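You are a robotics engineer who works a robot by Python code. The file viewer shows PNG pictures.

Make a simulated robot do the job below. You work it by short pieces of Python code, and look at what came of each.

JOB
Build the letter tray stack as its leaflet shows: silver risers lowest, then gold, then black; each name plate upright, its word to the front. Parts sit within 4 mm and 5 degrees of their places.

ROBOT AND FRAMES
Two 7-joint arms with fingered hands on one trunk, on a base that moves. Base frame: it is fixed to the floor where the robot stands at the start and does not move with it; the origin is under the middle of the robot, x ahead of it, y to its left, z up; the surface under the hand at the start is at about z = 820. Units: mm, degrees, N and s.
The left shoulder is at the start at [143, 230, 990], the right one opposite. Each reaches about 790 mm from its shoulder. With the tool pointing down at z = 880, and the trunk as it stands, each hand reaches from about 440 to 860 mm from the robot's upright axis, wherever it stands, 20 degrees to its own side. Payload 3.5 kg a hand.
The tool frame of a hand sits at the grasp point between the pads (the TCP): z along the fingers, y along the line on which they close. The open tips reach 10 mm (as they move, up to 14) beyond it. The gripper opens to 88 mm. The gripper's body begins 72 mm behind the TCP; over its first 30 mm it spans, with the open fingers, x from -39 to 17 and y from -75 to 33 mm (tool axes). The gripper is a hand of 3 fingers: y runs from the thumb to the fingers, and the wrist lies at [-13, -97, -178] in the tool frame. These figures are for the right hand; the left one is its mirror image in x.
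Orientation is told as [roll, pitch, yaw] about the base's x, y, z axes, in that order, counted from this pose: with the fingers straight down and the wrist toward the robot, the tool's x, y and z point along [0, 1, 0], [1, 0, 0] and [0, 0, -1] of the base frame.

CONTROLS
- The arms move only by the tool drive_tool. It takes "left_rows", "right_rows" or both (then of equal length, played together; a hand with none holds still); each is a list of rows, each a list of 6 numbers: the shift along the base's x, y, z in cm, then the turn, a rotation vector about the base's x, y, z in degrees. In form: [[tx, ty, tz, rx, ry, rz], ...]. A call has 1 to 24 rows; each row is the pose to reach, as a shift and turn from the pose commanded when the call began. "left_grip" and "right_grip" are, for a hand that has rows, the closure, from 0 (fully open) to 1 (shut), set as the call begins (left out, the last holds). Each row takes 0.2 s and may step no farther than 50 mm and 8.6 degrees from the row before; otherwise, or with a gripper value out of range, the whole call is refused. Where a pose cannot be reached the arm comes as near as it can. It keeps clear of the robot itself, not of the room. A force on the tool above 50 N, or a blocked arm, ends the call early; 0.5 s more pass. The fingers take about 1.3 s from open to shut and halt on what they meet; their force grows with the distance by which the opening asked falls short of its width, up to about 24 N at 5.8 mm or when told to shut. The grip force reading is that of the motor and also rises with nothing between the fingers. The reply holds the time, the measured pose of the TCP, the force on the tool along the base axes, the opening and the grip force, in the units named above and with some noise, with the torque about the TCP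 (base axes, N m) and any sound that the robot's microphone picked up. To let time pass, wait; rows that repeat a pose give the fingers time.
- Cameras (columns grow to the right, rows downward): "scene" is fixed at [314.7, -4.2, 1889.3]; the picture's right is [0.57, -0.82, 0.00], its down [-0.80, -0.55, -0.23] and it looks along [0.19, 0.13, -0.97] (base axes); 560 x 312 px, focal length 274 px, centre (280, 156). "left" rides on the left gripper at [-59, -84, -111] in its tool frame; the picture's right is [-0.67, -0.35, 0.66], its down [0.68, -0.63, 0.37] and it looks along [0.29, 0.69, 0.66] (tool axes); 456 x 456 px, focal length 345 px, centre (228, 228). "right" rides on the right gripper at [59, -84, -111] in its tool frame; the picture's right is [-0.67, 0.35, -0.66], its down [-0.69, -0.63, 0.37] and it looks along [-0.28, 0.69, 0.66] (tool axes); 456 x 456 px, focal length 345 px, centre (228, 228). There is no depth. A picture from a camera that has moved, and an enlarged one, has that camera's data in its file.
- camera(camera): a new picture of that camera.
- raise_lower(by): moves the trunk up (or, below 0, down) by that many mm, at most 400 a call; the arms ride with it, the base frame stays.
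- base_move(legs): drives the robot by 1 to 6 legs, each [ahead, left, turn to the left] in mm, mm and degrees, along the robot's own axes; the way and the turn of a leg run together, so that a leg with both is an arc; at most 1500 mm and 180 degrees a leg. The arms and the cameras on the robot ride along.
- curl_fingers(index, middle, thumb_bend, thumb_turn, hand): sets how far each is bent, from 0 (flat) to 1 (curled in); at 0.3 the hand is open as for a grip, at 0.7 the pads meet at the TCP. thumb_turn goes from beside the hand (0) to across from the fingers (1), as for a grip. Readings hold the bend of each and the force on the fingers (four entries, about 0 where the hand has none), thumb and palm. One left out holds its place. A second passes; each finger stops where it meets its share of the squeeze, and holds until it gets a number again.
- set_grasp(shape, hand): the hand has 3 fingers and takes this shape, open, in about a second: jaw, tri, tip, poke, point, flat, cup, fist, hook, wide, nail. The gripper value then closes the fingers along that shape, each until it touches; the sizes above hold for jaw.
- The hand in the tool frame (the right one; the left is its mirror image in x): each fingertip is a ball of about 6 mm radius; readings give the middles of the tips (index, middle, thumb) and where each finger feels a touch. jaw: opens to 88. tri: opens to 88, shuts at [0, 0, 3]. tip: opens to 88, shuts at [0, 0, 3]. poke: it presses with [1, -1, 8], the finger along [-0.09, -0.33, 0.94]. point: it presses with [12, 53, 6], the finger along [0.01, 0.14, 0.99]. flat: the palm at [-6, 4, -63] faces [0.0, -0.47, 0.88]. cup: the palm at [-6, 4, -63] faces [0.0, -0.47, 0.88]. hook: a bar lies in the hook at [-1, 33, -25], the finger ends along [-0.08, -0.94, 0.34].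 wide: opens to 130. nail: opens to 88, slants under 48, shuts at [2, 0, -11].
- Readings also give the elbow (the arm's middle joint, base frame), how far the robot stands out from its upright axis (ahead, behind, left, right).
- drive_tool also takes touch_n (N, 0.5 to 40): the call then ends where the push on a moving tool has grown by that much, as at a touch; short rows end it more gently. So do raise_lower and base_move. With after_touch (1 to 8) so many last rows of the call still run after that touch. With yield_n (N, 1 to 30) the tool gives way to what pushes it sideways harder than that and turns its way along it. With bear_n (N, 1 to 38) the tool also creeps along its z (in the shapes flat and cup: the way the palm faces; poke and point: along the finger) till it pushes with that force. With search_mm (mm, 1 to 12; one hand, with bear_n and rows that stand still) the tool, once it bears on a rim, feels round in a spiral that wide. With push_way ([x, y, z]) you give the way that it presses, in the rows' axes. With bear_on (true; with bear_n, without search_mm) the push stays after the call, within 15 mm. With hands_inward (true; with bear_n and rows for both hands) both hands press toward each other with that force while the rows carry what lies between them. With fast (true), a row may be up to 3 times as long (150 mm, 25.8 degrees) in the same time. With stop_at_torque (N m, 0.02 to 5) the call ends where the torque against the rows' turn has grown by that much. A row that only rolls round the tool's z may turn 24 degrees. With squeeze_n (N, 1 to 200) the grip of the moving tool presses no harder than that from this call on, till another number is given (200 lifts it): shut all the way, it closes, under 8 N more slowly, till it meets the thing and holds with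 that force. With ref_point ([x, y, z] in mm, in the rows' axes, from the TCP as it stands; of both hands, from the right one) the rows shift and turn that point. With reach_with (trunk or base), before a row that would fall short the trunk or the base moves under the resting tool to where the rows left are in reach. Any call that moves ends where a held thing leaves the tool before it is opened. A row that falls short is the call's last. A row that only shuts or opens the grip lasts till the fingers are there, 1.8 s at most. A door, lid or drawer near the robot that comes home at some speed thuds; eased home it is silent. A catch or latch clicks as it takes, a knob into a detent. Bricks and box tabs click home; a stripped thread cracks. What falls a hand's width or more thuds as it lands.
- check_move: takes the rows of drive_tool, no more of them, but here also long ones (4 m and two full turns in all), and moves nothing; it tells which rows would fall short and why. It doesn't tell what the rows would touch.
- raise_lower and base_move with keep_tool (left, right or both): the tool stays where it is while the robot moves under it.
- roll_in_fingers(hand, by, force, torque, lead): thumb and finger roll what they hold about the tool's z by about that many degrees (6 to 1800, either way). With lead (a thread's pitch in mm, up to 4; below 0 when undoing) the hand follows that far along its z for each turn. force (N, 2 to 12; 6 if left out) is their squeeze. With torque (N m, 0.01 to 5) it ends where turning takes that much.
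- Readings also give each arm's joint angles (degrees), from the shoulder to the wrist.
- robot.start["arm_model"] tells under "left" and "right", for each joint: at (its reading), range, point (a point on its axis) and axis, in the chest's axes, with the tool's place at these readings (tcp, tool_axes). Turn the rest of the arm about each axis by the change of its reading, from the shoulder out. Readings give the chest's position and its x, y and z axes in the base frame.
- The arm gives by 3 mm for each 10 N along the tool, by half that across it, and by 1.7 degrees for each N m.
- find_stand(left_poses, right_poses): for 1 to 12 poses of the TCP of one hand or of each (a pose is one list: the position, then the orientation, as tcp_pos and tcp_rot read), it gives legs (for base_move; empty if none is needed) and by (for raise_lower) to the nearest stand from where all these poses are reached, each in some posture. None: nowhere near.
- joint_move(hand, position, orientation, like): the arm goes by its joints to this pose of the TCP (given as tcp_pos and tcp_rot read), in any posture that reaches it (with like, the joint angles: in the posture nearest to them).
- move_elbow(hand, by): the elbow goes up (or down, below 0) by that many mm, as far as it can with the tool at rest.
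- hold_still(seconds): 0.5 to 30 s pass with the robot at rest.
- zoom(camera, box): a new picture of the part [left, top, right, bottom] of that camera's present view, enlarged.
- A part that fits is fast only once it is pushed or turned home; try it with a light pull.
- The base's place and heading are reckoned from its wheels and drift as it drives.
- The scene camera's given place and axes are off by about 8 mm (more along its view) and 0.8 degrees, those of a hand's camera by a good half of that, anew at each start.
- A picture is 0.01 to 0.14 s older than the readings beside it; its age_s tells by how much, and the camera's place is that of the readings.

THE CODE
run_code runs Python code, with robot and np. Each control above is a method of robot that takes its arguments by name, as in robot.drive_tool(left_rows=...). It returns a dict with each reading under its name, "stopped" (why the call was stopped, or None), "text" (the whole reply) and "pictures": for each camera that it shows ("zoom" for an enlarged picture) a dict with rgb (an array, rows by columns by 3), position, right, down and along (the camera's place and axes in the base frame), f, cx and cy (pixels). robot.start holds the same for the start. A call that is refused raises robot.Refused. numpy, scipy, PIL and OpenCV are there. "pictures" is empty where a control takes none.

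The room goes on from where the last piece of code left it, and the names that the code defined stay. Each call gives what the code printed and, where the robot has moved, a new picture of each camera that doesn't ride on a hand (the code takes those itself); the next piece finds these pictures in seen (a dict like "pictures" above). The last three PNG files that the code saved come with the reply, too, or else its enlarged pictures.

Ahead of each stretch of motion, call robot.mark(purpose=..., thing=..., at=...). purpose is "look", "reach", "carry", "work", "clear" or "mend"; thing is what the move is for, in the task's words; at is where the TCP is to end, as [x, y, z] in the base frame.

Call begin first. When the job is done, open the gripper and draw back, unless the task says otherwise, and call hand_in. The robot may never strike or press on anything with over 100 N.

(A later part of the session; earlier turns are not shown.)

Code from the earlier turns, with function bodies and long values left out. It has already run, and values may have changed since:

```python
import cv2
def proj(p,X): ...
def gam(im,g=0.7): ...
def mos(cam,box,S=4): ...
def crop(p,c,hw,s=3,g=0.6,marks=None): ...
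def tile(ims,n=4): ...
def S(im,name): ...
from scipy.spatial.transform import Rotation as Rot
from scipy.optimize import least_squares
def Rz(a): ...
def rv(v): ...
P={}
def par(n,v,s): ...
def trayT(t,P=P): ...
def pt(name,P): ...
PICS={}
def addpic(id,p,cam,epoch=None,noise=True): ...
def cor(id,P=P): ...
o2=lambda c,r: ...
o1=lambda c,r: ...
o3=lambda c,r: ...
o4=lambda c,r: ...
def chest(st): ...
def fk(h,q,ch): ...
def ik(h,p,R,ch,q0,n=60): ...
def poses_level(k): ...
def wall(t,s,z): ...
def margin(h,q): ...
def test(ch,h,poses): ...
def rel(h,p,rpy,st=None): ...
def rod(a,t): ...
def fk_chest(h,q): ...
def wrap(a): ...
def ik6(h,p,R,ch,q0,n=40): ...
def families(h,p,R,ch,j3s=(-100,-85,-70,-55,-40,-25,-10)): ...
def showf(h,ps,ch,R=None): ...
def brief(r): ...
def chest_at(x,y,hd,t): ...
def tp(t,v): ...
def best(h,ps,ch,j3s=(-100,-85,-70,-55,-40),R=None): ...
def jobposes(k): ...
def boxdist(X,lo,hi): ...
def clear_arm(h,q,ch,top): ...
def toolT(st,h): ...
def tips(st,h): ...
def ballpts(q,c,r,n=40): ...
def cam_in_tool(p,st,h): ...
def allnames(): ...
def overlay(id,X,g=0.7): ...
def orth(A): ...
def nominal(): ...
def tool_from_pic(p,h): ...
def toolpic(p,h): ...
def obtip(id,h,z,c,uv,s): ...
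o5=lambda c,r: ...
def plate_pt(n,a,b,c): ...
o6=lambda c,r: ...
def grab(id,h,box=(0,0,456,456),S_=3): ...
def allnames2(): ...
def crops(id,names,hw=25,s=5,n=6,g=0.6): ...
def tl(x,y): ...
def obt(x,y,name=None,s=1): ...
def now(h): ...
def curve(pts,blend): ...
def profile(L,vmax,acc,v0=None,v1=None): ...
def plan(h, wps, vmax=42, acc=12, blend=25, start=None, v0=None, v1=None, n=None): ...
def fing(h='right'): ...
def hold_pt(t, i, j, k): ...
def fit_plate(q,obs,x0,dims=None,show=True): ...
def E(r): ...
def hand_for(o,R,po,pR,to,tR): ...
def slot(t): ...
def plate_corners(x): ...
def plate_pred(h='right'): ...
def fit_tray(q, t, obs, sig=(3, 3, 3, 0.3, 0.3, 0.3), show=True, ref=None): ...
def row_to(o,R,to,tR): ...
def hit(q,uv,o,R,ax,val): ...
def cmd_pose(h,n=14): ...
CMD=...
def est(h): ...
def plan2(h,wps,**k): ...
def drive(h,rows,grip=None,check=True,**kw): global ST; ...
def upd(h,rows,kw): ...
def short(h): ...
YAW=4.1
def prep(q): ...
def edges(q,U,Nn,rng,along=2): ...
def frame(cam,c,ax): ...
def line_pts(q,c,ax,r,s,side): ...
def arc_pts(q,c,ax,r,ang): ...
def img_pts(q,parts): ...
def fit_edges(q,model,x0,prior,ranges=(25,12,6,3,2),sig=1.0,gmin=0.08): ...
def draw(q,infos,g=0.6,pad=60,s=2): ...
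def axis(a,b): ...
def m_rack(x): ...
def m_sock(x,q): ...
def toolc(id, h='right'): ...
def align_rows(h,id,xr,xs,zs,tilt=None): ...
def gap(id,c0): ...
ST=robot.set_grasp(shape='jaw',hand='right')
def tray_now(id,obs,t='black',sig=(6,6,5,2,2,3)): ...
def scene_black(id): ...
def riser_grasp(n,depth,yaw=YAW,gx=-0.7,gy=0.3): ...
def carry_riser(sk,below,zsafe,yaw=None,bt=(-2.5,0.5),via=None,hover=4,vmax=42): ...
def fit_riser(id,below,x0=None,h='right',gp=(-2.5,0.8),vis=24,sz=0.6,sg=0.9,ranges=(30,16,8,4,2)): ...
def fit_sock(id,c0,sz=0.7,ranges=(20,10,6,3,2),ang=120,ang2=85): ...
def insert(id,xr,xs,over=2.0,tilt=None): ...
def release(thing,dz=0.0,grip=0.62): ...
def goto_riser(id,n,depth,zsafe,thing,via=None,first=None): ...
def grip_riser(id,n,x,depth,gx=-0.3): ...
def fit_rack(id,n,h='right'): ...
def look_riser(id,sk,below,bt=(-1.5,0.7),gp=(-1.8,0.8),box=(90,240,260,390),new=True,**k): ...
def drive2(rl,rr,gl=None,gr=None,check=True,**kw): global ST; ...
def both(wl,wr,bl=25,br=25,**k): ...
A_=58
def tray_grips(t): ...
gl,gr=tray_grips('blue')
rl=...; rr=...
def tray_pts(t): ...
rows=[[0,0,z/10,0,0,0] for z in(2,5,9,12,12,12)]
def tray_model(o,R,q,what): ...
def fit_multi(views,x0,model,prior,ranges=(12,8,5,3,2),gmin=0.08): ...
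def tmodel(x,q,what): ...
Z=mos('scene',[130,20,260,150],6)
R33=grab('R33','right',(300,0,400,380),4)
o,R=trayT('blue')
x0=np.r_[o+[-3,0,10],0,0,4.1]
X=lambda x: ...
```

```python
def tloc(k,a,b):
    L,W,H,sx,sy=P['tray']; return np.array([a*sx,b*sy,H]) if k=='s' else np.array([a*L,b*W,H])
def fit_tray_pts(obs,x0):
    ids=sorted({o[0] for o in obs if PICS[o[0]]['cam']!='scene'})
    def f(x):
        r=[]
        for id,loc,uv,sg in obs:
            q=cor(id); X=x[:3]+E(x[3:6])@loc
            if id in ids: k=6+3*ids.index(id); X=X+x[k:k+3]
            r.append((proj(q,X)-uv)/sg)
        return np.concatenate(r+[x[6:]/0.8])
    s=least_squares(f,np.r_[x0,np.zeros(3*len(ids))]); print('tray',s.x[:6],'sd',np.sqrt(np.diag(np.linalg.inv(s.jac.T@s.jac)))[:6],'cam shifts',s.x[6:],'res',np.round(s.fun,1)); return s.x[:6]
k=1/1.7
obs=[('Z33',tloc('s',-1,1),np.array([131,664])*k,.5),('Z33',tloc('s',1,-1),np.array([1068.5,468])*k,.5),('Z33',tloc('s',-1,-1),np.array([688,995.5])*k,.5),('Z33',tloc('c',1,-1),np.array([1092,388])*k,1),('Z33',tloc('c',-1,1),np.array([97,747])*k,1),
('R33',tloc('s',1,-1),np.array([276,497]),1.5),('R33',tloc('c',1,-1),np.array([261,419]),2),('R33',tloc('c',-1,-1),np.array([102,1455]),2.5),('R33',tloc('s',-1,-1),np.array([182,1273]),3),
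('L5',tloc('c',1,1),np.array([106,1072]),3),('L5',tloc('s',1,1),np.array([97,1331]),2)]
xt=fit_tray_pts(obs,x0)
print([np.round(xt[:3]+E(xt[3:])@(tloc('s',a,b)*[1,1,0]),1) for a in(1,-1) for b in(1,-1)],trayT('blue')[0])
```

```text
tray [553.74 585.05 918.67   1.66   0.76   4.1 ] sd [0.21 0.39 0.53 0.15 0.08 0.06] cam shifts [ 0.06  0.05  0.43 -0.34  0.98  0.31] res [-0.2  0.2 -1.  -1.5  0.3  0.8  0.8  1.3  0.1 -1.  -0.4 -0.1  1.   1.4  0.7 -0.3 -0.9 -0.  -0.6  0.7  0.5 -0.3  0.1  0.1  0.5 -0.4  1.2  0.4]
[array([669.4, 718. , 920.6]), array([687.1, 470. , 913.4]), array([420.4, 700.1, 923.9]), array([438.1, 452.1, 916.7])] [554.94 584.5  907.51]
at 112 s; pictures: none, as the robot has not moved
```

```python
def tray_rows(xt,wps,vmax=32,acc=6,blend=30,v0=None,v1=None):
    # wps: (centre, rpy) of the tray; both hands follow rigidly
    c0,Rc=xt[:3],E(xt[3:6])
    rows=np.array(plan('right',[(p,None if r is None else E(r)) for p,r in wps],start=(c0,Rc),vmax=vmax,acc=acc,blend=blend,v0=v0,v1=v1))
    return hands_rows(c0,rows)
def hands_rows(c0,rows):
    out={}
    for h in('left','right'):
        o=est(h)[0]; out[h]=[np.round(np.r_[r[:3]+(rv(r[3:])@(o-c0)-(o-c0))/10,r[3:]],3).tolist() for r in np.array(rows,float)]
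    return out['left'],out['right']
cb=trayT('black')[0]; yb=P['black'][2]
rl,rr=tray_rows(xt,[([xt[0],xt[1],988],[0,0,yb]),([cb[0],cb[1],988],None),([cb[0],cb[1],983],None)],blend=[32,6]); print(len(rl))
drive2(rl,rr); fing('left'); fing('right')
def tray_views(n,x0):
    Z=mos('scene',[180,35,330,185],6); addpic('Z'+n,Z,'scene'); grab('R'+n,'right',(300,0,400,400),4); grab('L'+n,'left',(100,0,456,456),3)
    X=[x0[:3]+E(x0[3:6])@tloc(k,a,b) for k in 'sc' for a in(1,-1) for b in(1,-1)]
    S(cv2.resize(overlay('Z'+n,X),None,fx=1.5,fy=1.5,interpolation=cv2.INTER_CUBIC),'o1.png'); S(overlay('R'+n,X),'r.png'); S(overlay('L'+n,X),'l.png')
x0=np.r_[cb[:2],983,0,0,yb]; tray_views('34',x0)
```

```text
17
t 116.2 L cam [ 722.59  335.84 1013.35] [-1.91 -0.85  4.29] cmd [ 724.62  334.59 1015.76] [-1.66 -0.76  4.18] F [-0.5 -0.4 -2.1] T [ 0.02  0.01 -0.02] w 0.0 g 15.3 q [101  34 -75  66  88 -84  86] el [ 422.  557. 1182.]
t 116.2 R cam [420.99 196.74 998.84] [-1.45 -0.88  4.43] cmd [ 421.26  196.16 1001.68] [-1.66 -0.76  4.18] F [ 0.9  0.  -1.7] T [-0.02 -0.03  0.01] w 0.1 g 15.1 q [  97   55  -69  144  104 -121  145] el [ 387.  -98. 1193.]
tips [[-4.6, 2.3, 4.5], [10.0, 2.9, 3.0], [-0.3, -7.1, 1.2]] forces [10.1, 3.2, 0.0, 0.0, 13.7, 0.0] bend [0.7, 0.71, 0.69, 1.0] touch [[-5.1, -0.9, 2.9], [8.9, -0.9, 3.8], [-0.7, -4.7, 1.7]] w 0.0 g 15.3 meanF None
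tips [[8.7, 1.4, 3.4], [-10.8, 2.2, 3.6], [1.9, -7.8, 2.0]] forces [10.5, 5.2, 0.1, 0.1, 15.1, 0.0] bend [0.71, 0.71, 0.67, 1.0] touch [[9.0, -2.7, 2.3], [-10.6, -1.9, 3.1], [1.8, -4.9, 1.9]] w 0.1 g 15.1 meanF None
R34 tcp from cam [420.99 196.74 998.84] [-1.45 -0.88  4.43]
L34 tcp from cam [ 722.59  335.84 1013.35] [-1.91 -0.85  4.29]
at 116 s; pictures: scene, o1.png, r.png, l.png
```

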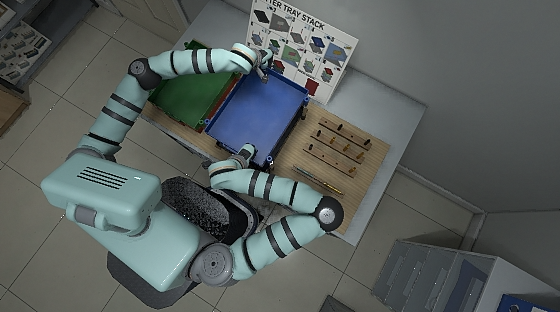

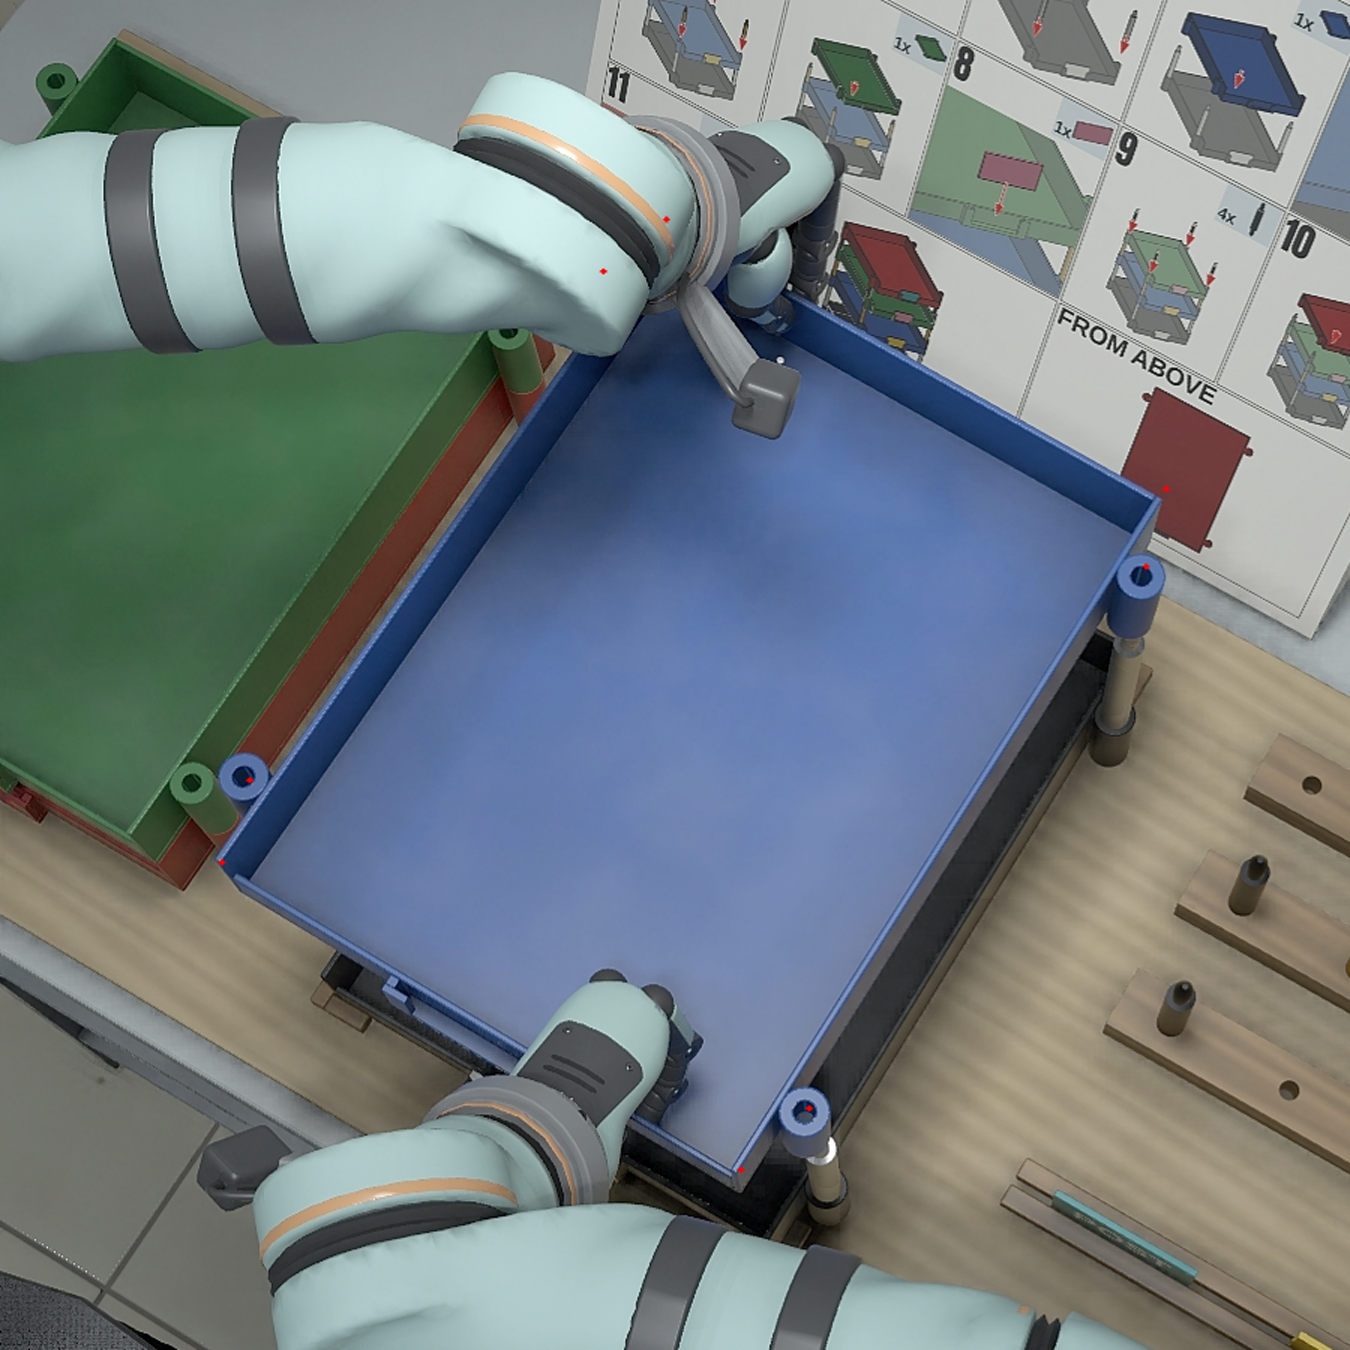

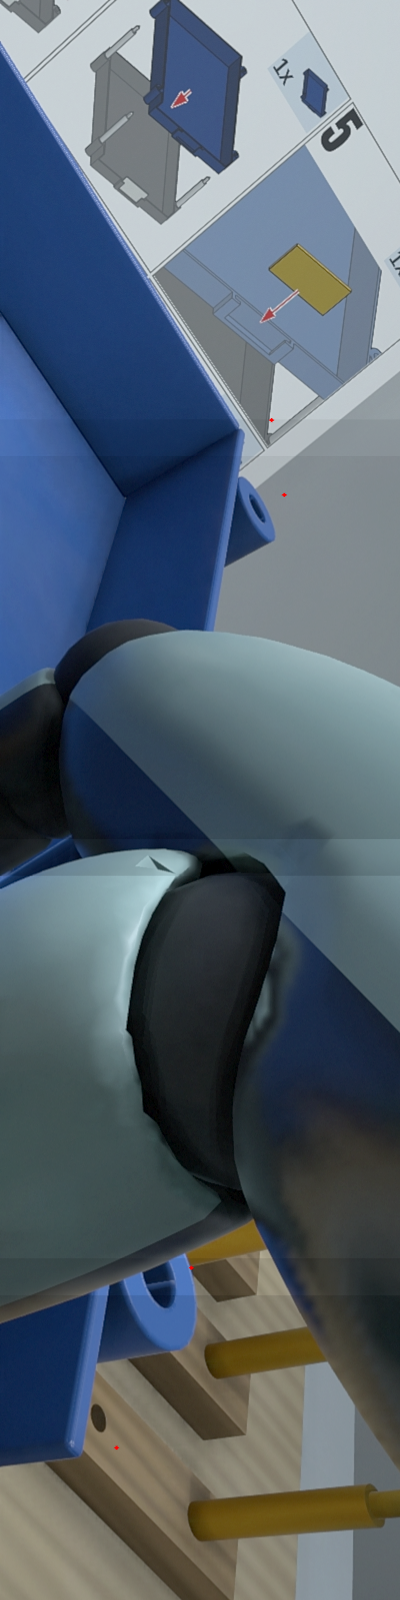

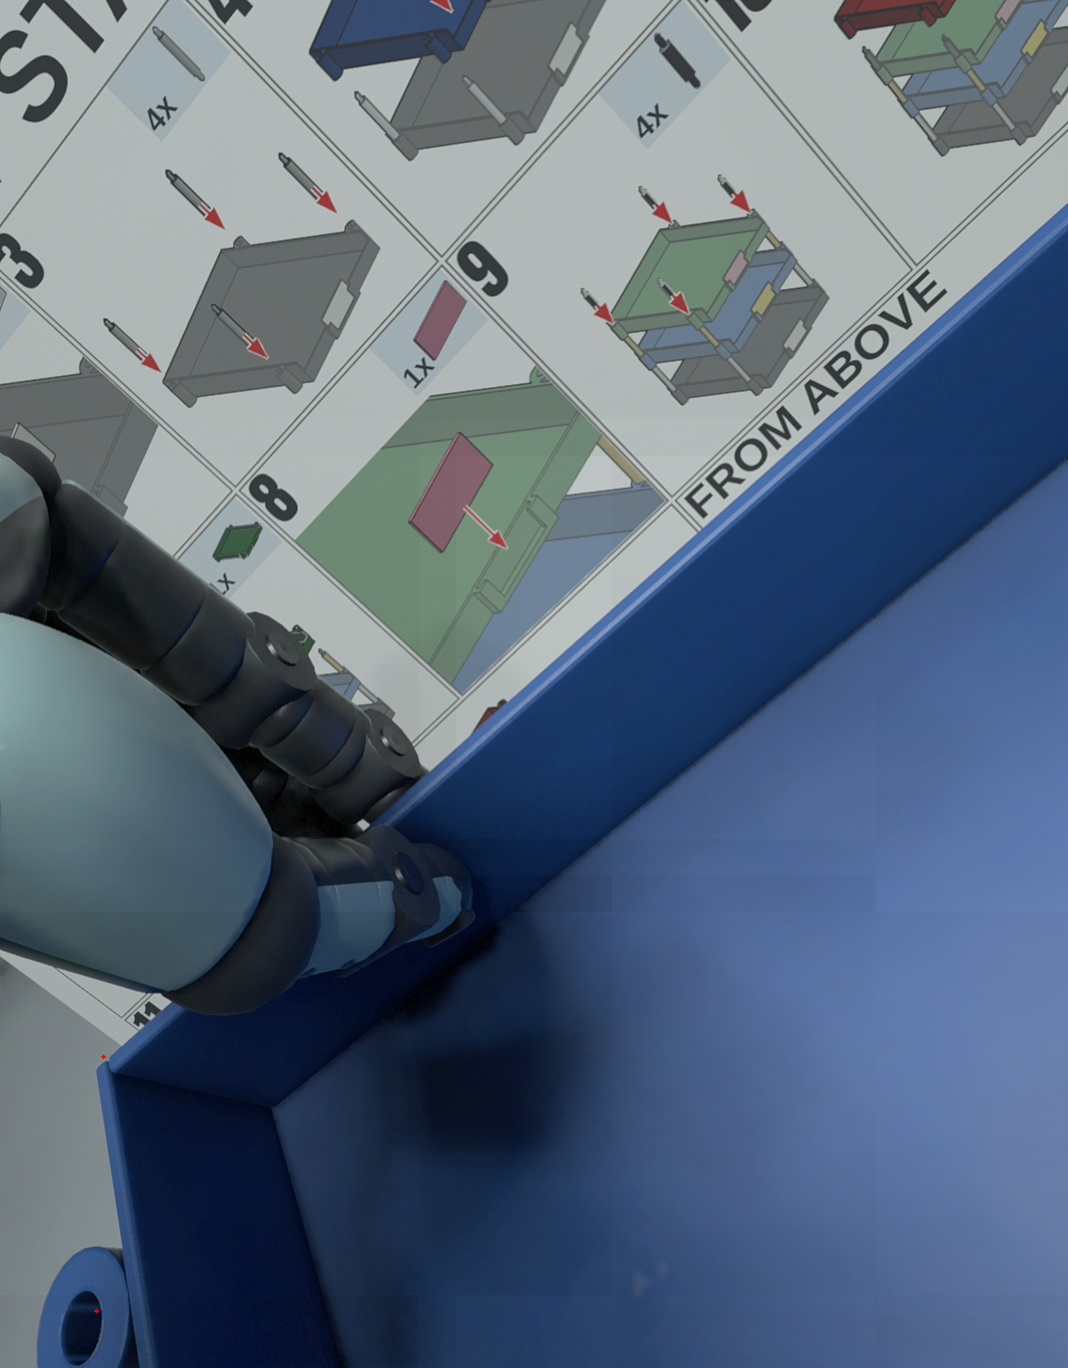

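```python
k=1/1.5
obs=[('Z34',tloc('s',-1,1),np.array([244,776.5])*k,.5),('Z34',tloc('s',1,-1),np.array([1141,576.5])*k,.5),('Z34',tloc('s',-1,-1),np.array([804,1111])*k,.5),('Z34',tloc('c',1,-1),np.array([1162,498])*k,1),('Z34',tloc('c',-1,1),np.array([217,858])*k,1),('Z34',tloc('c',-1,-1),np.array([738,1173])*k,1),
('R34',tloc('s',1,-1),np.array([256,508]),1.5),('R34',tloc('c',1,-1),np.array([244,429]),2),('R34',tloc('c',-1,-1),np.array([81,1457]),2.5),('R34',tloc('s',-1,-1),np.array([157,1279]),3),
('L34',tloc('c',1,1),np.array([96,1068]),3),('L34',tloc('s',1,1),np.array([81.5,1327]),2)]
xt=fit_tray_pts(obs,x0)
def holes(xt): return np.array([xt[:3]+E(xt[3:6])@(tloc('s',a,b)*[1,1,0]) for a in(1,-1) for b in(1,-1)])
def pins(t,L): return np.array([pt(('sock',t,a,b),P)+[0,0,L+16] for a in(1,-1) for b in(1,-1)])
print(holes(xt)-pins('black',80))
```

```text
tray [570.88 267.75 981.46   1.85   0.69   4.06] sd [0.2  0.25 0.52 0.21 0.08 0.05] cam shifts [-0.55  0.54  0.51 -0.91  0.55  0.41] res [-0.8  0.1 -0.  -1.   1.4  0.7 -0.6  0.5 -1.3  0.5 -0.8 -0.5  0.3 -0.2  0.6  2.  -0.1 -0.2 -0.3 -0.8 -0.3  0.2  0.4 -0.3 -0.7  0.7  0.6 -1.1  0.7  0.5]
[[-1.34  2.02 20.82]
 [-1.84  2.11 12.8 ]
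 [-1.35  2.42 23.85]
 [-1.85  2.52 15.82]]
at 116 s; pictures: none, as the robot has not moved
```

```python
q=cor('Z25')
def m_b(x,q,what): return tray_model(np.array([x[0],x[1],P['zb'][0]]),Rz(x[2]),q,what)
xb,inf,sd=fit_multi([(q,dict(sock=[(-1,1),(-1,-1)],edge=['back','right','left','fback','fleft']),1)],P['black'][:3],m_b,lambda x:np.zeros(0),ranges=(4,3,2)); print('black now',xb,P['black'][:3],inf[0]['inl'])
q=cor('M1')
xb0,inf,sd=fit_multi([(q,dict(sock=[(-1,1),(-1,-1)],edge=['back','right','left','fback','fleft']),1)],P['black'][:3],m_b,lambda x:np.zeros(0),ranges=(4,3,2)); print('black at start',xb0,inf[0]['inl'])
ims=[]
for id,ab in(('Z33',(1,1)),('Z34',(1,-1)),('Z34',(-1,-1))):
    q=cor(id); c=pt(('sock','black',*ab),P); M=np.vstack([arc_pts(q,c+[0,0,80],axis(0,0),6.5,np.arange(0,360,30))[0],arc_pts(q,c,axis(0,0),9.5,np.arange(0,360,30))[0],c+[0,0,96]])
    ims.append(crop(q,proj(q,c+[0,0,55]),60,4,0.6,proj(q,M)))
S(tile(ims,3),'c.png')
```

```text
black now [572.96 265.73   4.34] [572.48 265.48   4.16] 0.9145299145299145
black at start [573.51 265.87   4.21] 0.8376068376068376
at 116 s; pictures: c.png
```

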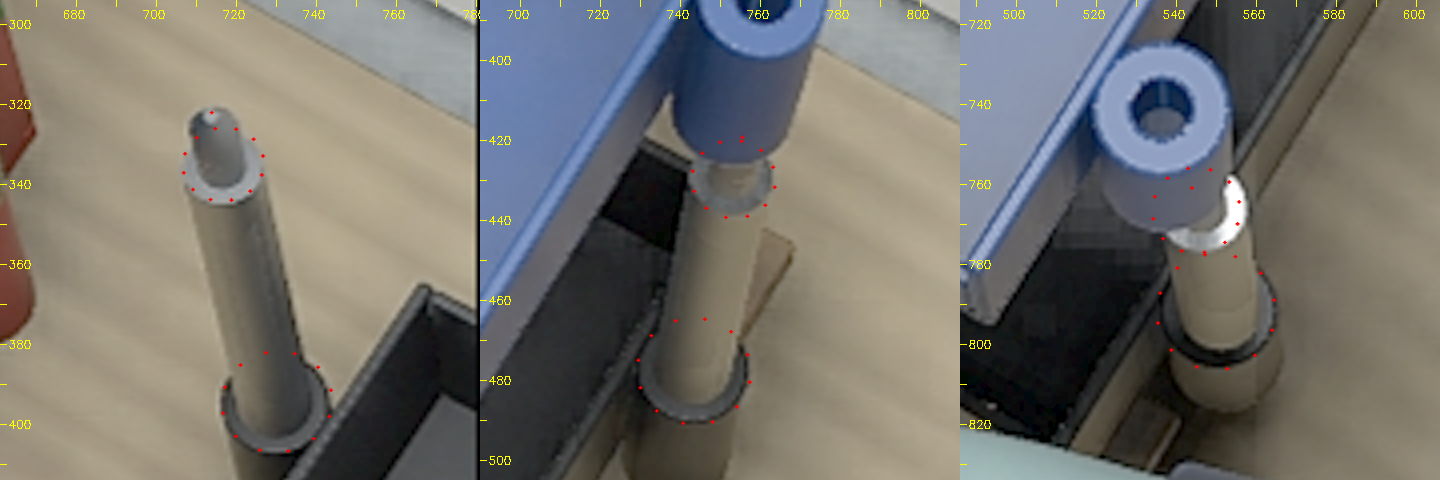

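```python
P['black'][:3]=[572.7,265.5,4.28]
def lower_rows(xt,target,yaw,zs,lev=0.6):
    c0,Rc=xt[:3],E(xt[3:6]); w=Rot.from_matrix(E([xt[3]*(1-lev),xt[4]*(1-lev),yaw])@Rc.T).as_rotvec(degrees=True)
    rows=[np.r_[(np.array([*((target[:2]-c0[:2])*f),target[2]+z-c0[2]]))/10,w*f] for f,z in zs]
    return hands_rows(c0,rows)
tg=tp('black',[0,0,P['tray'][2]+80])
rl,rr=lower_rows(xt,tg,P['black'][2],[(0.5,31.5),(0.9,28),(1,24.5),(1,21),(1,17.5),(1,14),(1,10.5),(1,7),(1,3.5),(1,0),(1,-2.5)])
print(rl[2],rr[2]); z0={h:CMD[h][0][2] for h in CMD}
drive2(rl,rr,touch_n=5); fing('left'); fing('right'); print({h:z0[h]-CMD[h][0][2] for h in CMD})
x0=np.r_[tg,0,0,4.28]; tray_views('35',x0)
```

```text
[0.126, -0.1, -0.976, -1.076, -0.496, 0.225] [0.193, -0.246, -0.976, -1.076, -0.496, 0.225]
t 118.9 L cam [723.39 334.74 980.14] [-2.6  -1.28  4.42] cmd [725.88 333.59 979.  ] [-2.77 -1.17  4.42] F [-1.1 -0.6  1.4] T [-0.01 -0.03  0.05] w 0.0 g 15.2 q [ 98  34 -76  67  84 -80  88] el [ 422.  557. 1163.]
t 118.9 R cam [422.19 193.75 965.54] [-2.51 -1.37  4.58] cmd [423.19 193.7  964.92] [-2.77 -1.17  4.42] F [ 0.1 -0.8  1.9] T [ 0.01 -0.04  0.03] w 0.1 g 15.1 q [  88   52  -70  145   99 -127  147] el [ 393.  -97. 1148.]
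tips [[-4.9, 2.9, 3.8], [10.0, 3.9, 3.3], [1.3, -7.3, 2.0]] forces [11.1, 3.6, 0.1, 0.0, 14.6, 0.0] bend [0.7, 0.71, 0.69, 1.0] touch [[-4.9, 0.8, 4.3], [10.1, 0.1, 2.9], [1.3, -2.9, 1.8]] w 0.0 g 15.2 meanF None
tips [[6.7, 2.9, 3.2], [-10.9, 3.2, 2.7], [1.2, -6.9, 1.8]] forces [8.0, 6.0, 0.0, 0.1, 13.7, 0.0] bend [0.7, 0.71, 0.68, 1.0] touch [[6.3, -0.6, 2.8], [-10.6, -1.0, 2.3], [0.8, -3.4, 1.6]] w 0.1 g 15.1 meanF None
{'right': np.float64(36.75999999999999), 'left': np.float64(36.75999999999999)}
R35 tcp from cam [422.19 193.75 965.54] [-2.51 -1.37  4.58]
L35 tcp from cam [723.39 334.74 980.14] [-2.6  -1.28  4.42]
at 119 s; pictures: scene, o1.png, r.png, l.png
```

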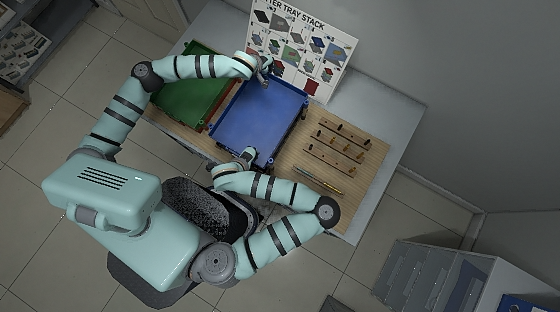

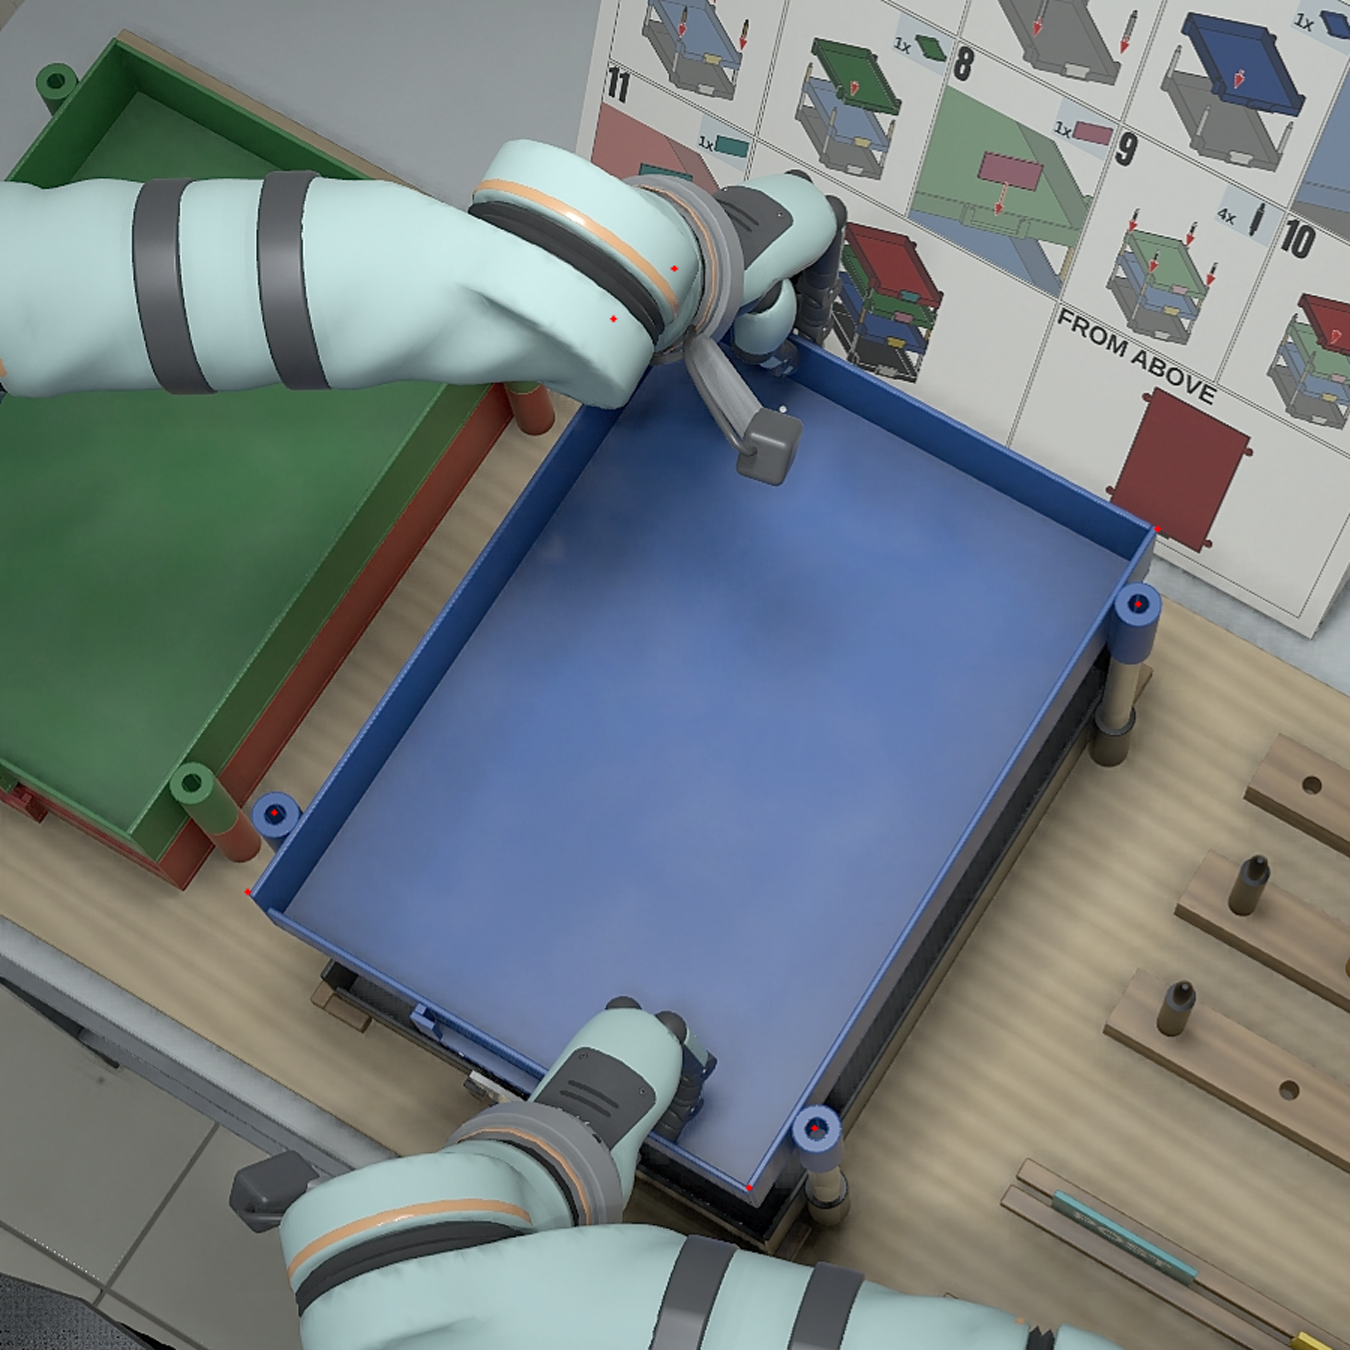

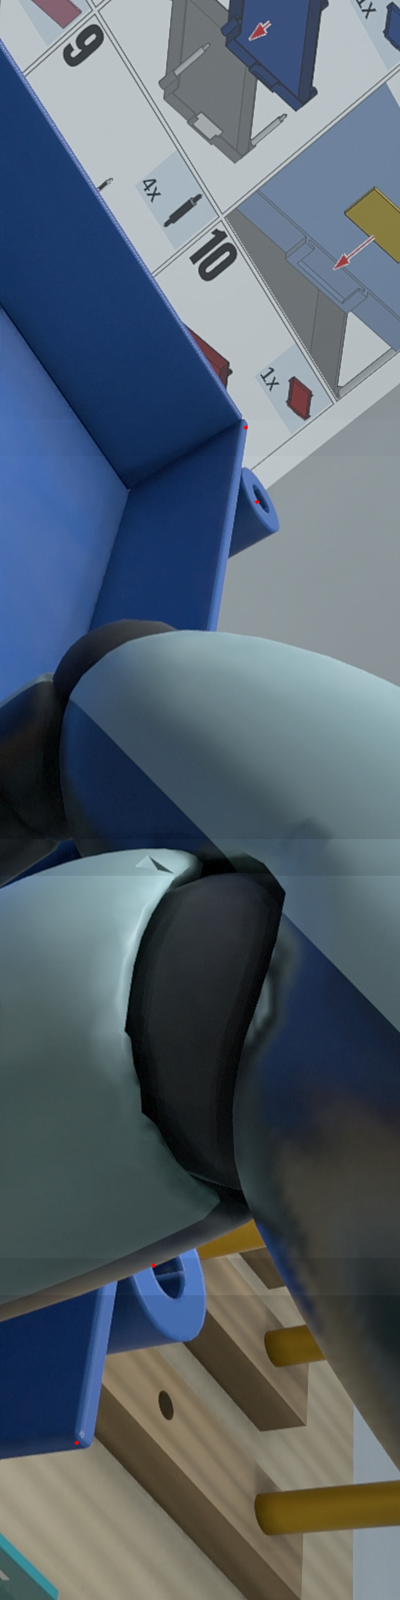

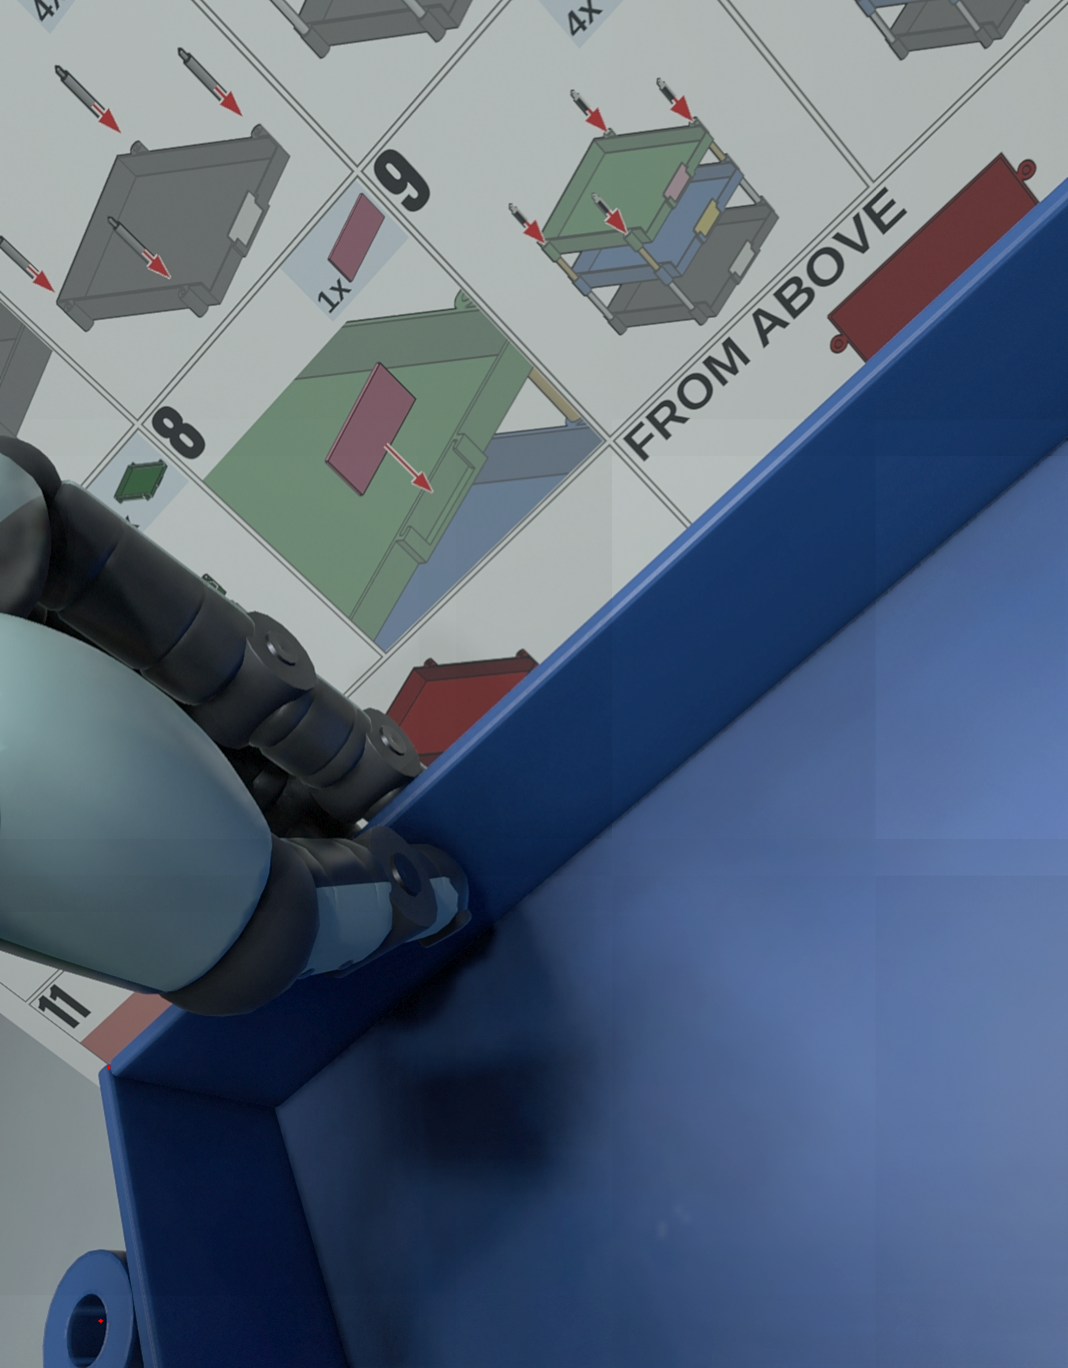

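```python
robot.mark(purpose='work',thing='blue tray',at=[423,194,963])
rows=[[0,0,-z/10,0,0,0] for z in(1.5,3,3.5,3.5,1.5,-0.5)]
drive2(rows[:4],rows[:4],check=False)
robot.mark(purpose='clear',thing='blue tray',at=[425,194,1010])
rows=[[0,0,z/10,0,0,0] for z in(2.5,4,4.2)]
drive2(rows,rows,gl=0.68,gr=0.68,check=False); fing('left'); fing('right')
par('green',[*P['blue'][:3],39.7,0,0],[5,5,2,2,1e-3,1e-3]); par('red',[*P['blue'][:3],0,0,0],[5,5,2,1e-2,1e-3,1e-3])
par('blueS',[*P['black'][:3],119.3,0,0],[3,3,1,2,1e-3,1e-3])
def plate_grasp(n): return np.array([*P[n][:2],P['zb'][0]+P['plate'][1]-2.3])+Rz(YAW)@[0.5,0,0]
g=plate_grasp('yellow'); gl,gr=tray_grips('green'); ol=est('left')[0]; o=est('right')[0]
robot.mark(purpose='reach',thing='yellow name plate',at=g.tolist())
rl,rr=both([(ol+[0,0,48],None),([gl[0],gl[1],1015],[0,0,YAW]),(gl+[0,0,50],None)],[(o+[4,0,48],None),([492,110,1018],[0,0,YAW]),([g[0],g[1],935],None),(g+[0,0,3],None)],bl=[22,40],br=[20,40,40],vmax=42,acc=10)
print(len(rl)); drive2(rl,rr)
R36=grab('R36','right',(60,170,300,410),5)
S(overlay('R36',[pt(n,P) for n in allnames2()]),'r.png')
Z=mos('scene',[180,35,330,185],6); addpic('Z36',Z,'scene'); S(cv2.resize(overlay('Z36',tray_pts('blueS')+tray_pts('green')),None,fx=1.5,fy=1.5,interpolation=cv2.INTER_CUBIC),'o1.png')
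```

```text
t 119.7 L cam [723.2  333.29 979.97] [-2.59 -1.35  4.36] cmd [725.88 333.59 975.5 ] [-2.77 -1.17  4.42] F [-0.6 -1.6  7. ] T [-0.02  0.02  0.06] w 0.0 g 15.0 q [ 98  34 -76  66  84 -80  88] el [ 423.  559. 1160.]
t 119.7 R cam [422.94 194.33 963.02] [-2.53 -1.41  4.46] cmd [423.19 193.7  961.42] [-2.77 -1.17  4.42] F [ 1.4 -1.2  8.9] T [-0.02  0.02 -0.04] w 0.1 g 15.0 q [  88   52  -70  144   98 -127  147] el [ 395.  -94. 1144.]
t 120.9 L cam [726.55 333.17 978.55] [-2.55 -1.25  4.3 ] cmd [725.88 333.59 979.7 ] [-2.77 -1.17  4.42] F [-0.2  0.4 -0.4] T [ 0.01 -0.01 -0.01] w 27.4 g 0.0 q [ 98  34 -76  67  84 -80  88] el [ 423.  557. 1162.]
t 120.9 R cam [423.66 194.12 965.68] [-2.57 -1.22  4.52] cmd [423.19 193.7  965.62] [-2.77 -1.17  4.42] F [ 0.   0.8 -0.4] T [-0.02  0.    0.07] w 27.1 g 0.1 q [  88   52  -70  144   99 -127  147] el [ 394.  -97. 1147.]
tips [[-5.3, 22.1, 2.7], [9.7, 18.8, 2.5], [1.1, -22.0, 1.3]] forces [0.1, 0.0, 0.0, 0.0, 0.0, 0.0] bend [0.56, 0.59, 0.6, 1.0] touch None w 27.4 g 0.0 meanF None
tips [[6.9, 21.0, 2.1], [-9.2, 18.4, 2.6], [-0.4, -22.7, 1.8]] forces [0.0, 0.0, 0.1, 0.0, 0.0, 0.1] bend [0.57, 0.59, 0.6, 1.0] touch None w 27.1 g 0.1 meanF None
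15
t 124.9 L cam [702.45 653.27 949.51] [-0.2  -0.08  4.  ] cmd [705.46 653.09 949.2 ] [0.  0.  4.1] F [ 0.3  0.5 -0.3] T [ 0.   -0.01  0.01] w 28.4 g 0.1 q [ 80  70 -69  75  91 -62  49] el [ 327.  739. 1147.]
t 124.9 R cam [ 524.5  -101.77  858.79] [ 0.03 -0.01  4.29] cmd [ 524.45 -103.13  860.5 ] [-0.  -0.   4.1] F [ 0.1 -0.6 -0.1] T [0.04 0.04 0.  ] w 28.6 g 0.0 q [ 25  89 -31 115  71 -52  57] el [ 179. -255. 1118.]
R36 tcp from cam [ 524.5  -101.77  858.79] [ 0.03 -0.01  4.29]
at 125 s; pictures: scene, r.png, o1.png
```

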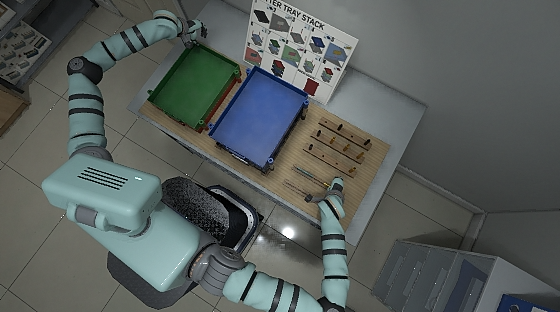

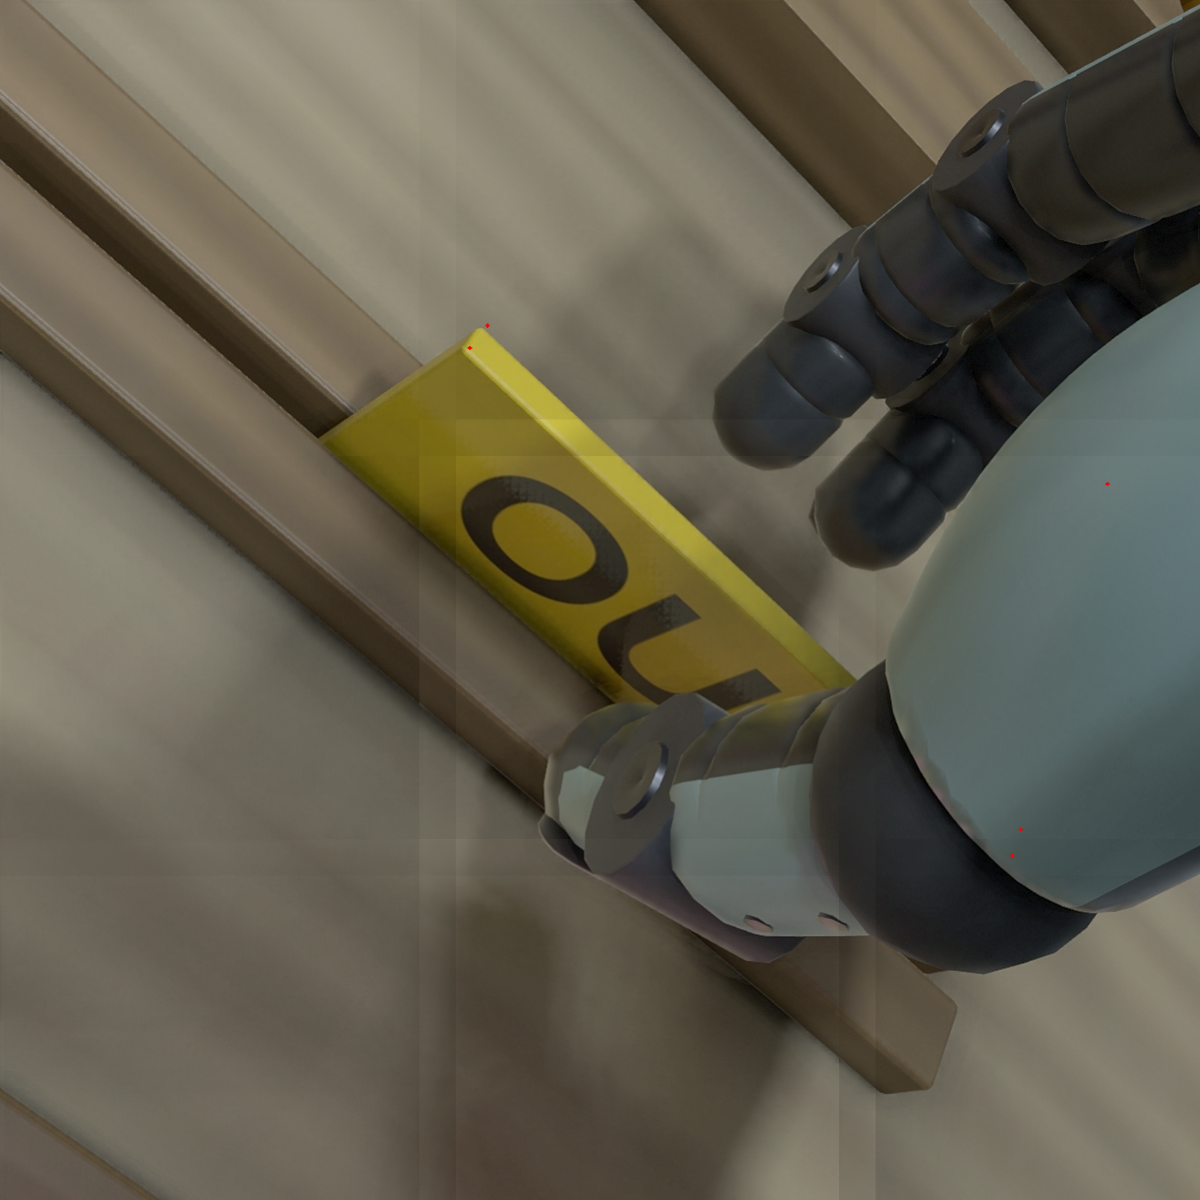

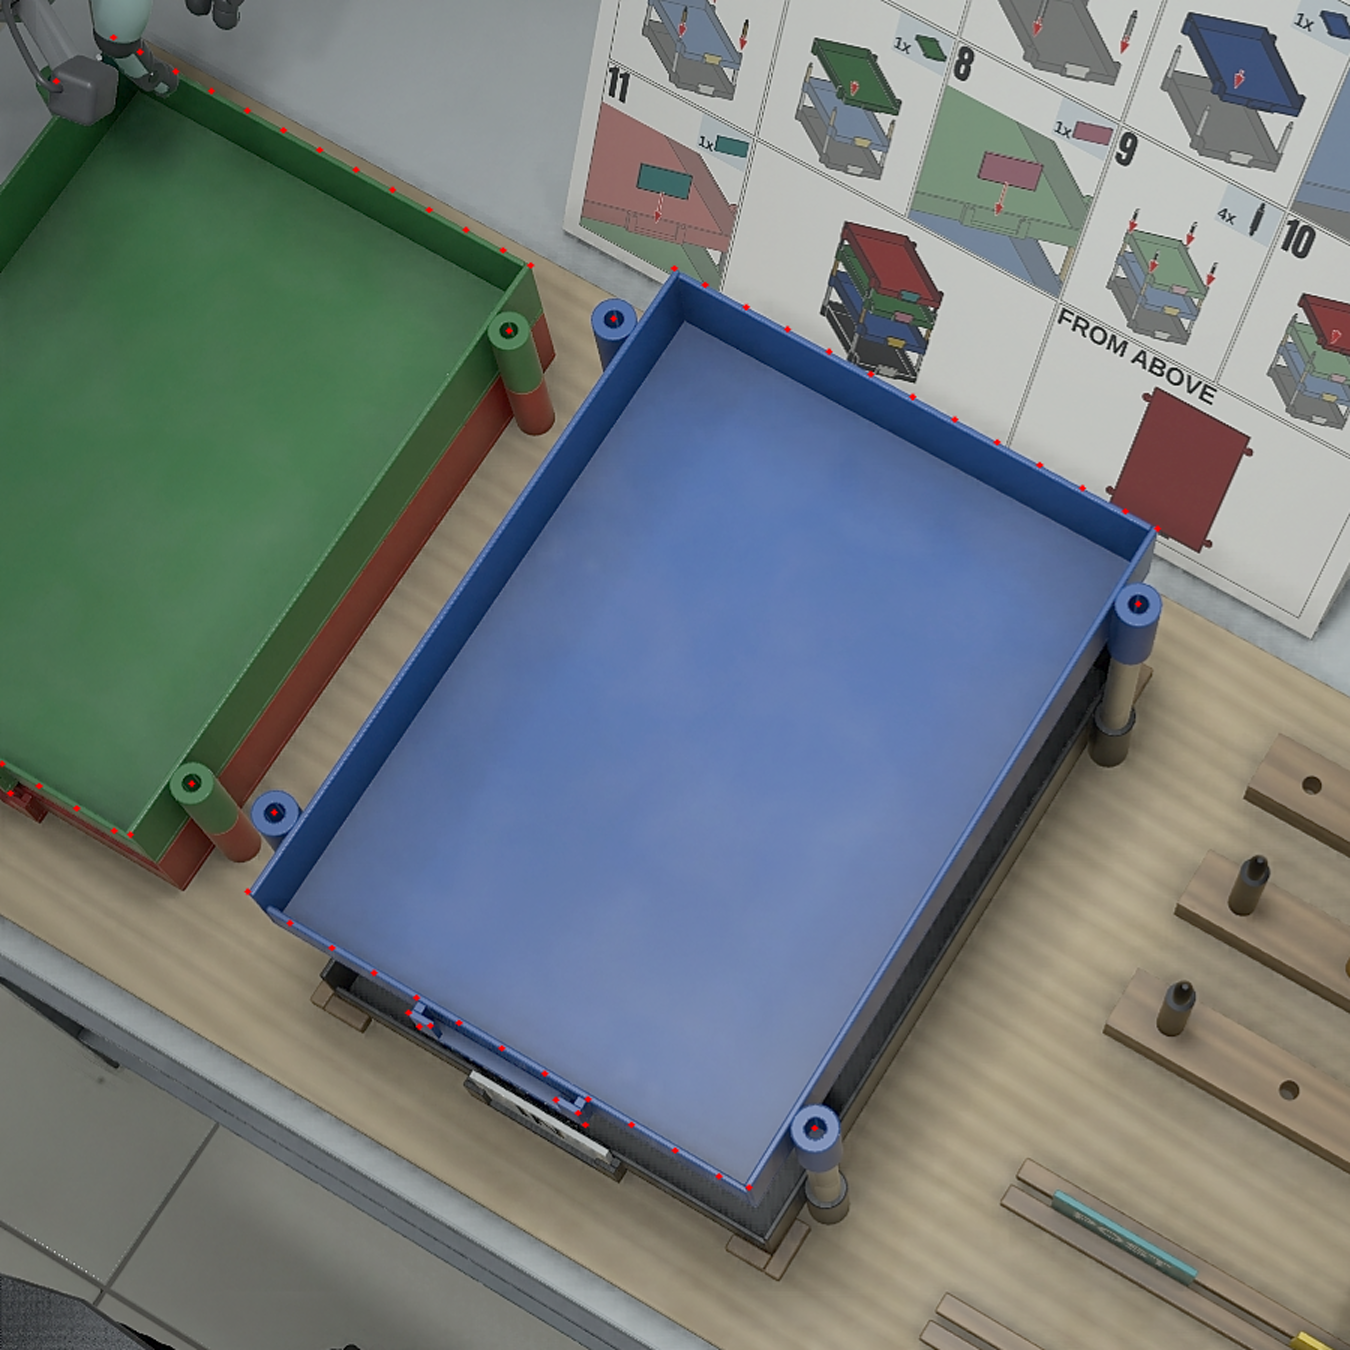

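```python
drive('right',[[-0.02,0,-0.27*f,0,0,0] for f in(0.6,1,1,1,1,1,1,1,1,1)],grip=1.0,squeeze_n=9,check=False); fing()
def carry_plate(t,via,hover=5):
    o,R=est('right'); s_=slot(t); hov=s_+[0,0,hover+28]-Rz(YAW)@[0.6,0,0]
    robot.mark(purpose='carry',thing=THING,at=(hov-[0,0,hover+18]).tolist())
    wps=[(o+[0,0,40],None)]+[(v,[0,0,P[t][2]]) for v in via]+[(hov+[0,0,30],[0,0,P[t][2]]),(hov,None)]
    rows=plan2('right',wps,vmax=40,acc=8,blend=[18]+[45]*len(via)+[20],v0=5); print(len(rows))
    drive('right',rows); fing()
THING='yellow name plate'
carry_plate('blueS',[[500,20,1010],[470,140,1034]])
R37=grab('R37','right',(60,170,300,410),6); S(gam(R37['rgb'],0.6),'r.png')
```

```text
t 127.0 R cam [ 525.   -102.88  857.7 ] [ 0.02 -0.08  4.35] cmd [ 524.25 -103.13  857.8 ] [-0.  -0.   4.1] F [ 0.5 -0.3  0. ] T [0.   0.   0.02] w 1.2 g 8.8 q [ 25  89 -31 115  71 -52  57] el [ 181. -255. 1115.]
tips [[4.8, 4.7, 2.9], [-8.9, 4.9, 3.5], [-0.1, -6.8, 2.1]] forces [3.9, 4.0, 0.0, 0.0, 7.5, 0.0] bend [0.71, 0.7, 0.69, 1.0] touch [[5.6, 1.3, 2.8], [-9.4, 0.5, 4.4], [0.3, -2.2, 1.3]] w 1.2 g 8.8 meanF [0.35, -0.11, 0.16]
17
t 131.5 R cam [ 412.78  252.87 1001.95] [-0.06 -0.06  4.36] cmd [ 412.59  253.58 1002.63] [-0.   -0.    4.28] F [0.4 0.9 0.1] T [-0.03 -0.04  0.  ] w 0.5 g 9.4 q [ 100   44  -70  138  108 -125  153] el [ 414.  -40. 1193.]
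tips [[4.8, 4.7, 2.9], [-9.4, 3.9, 3.1], [-0.1, -6.8, 2.1]] forces [4.7, 3.5, 0.0, 0.0, 8.0, 0.1] bend [0.7, 0.71, 0.69, 1.0] touch [[5.0, 1.1, 3.1], [-9.3, 0.3, 3.5], [-0.2, -2.2, 2.5]] w 0.5 g 9.4 meanF None
R37 tcp from cam [ 412.78  252.87 1001.95] [-0.06 -0.06  4.36]
at 131 s; pictures: scene, r.png
```

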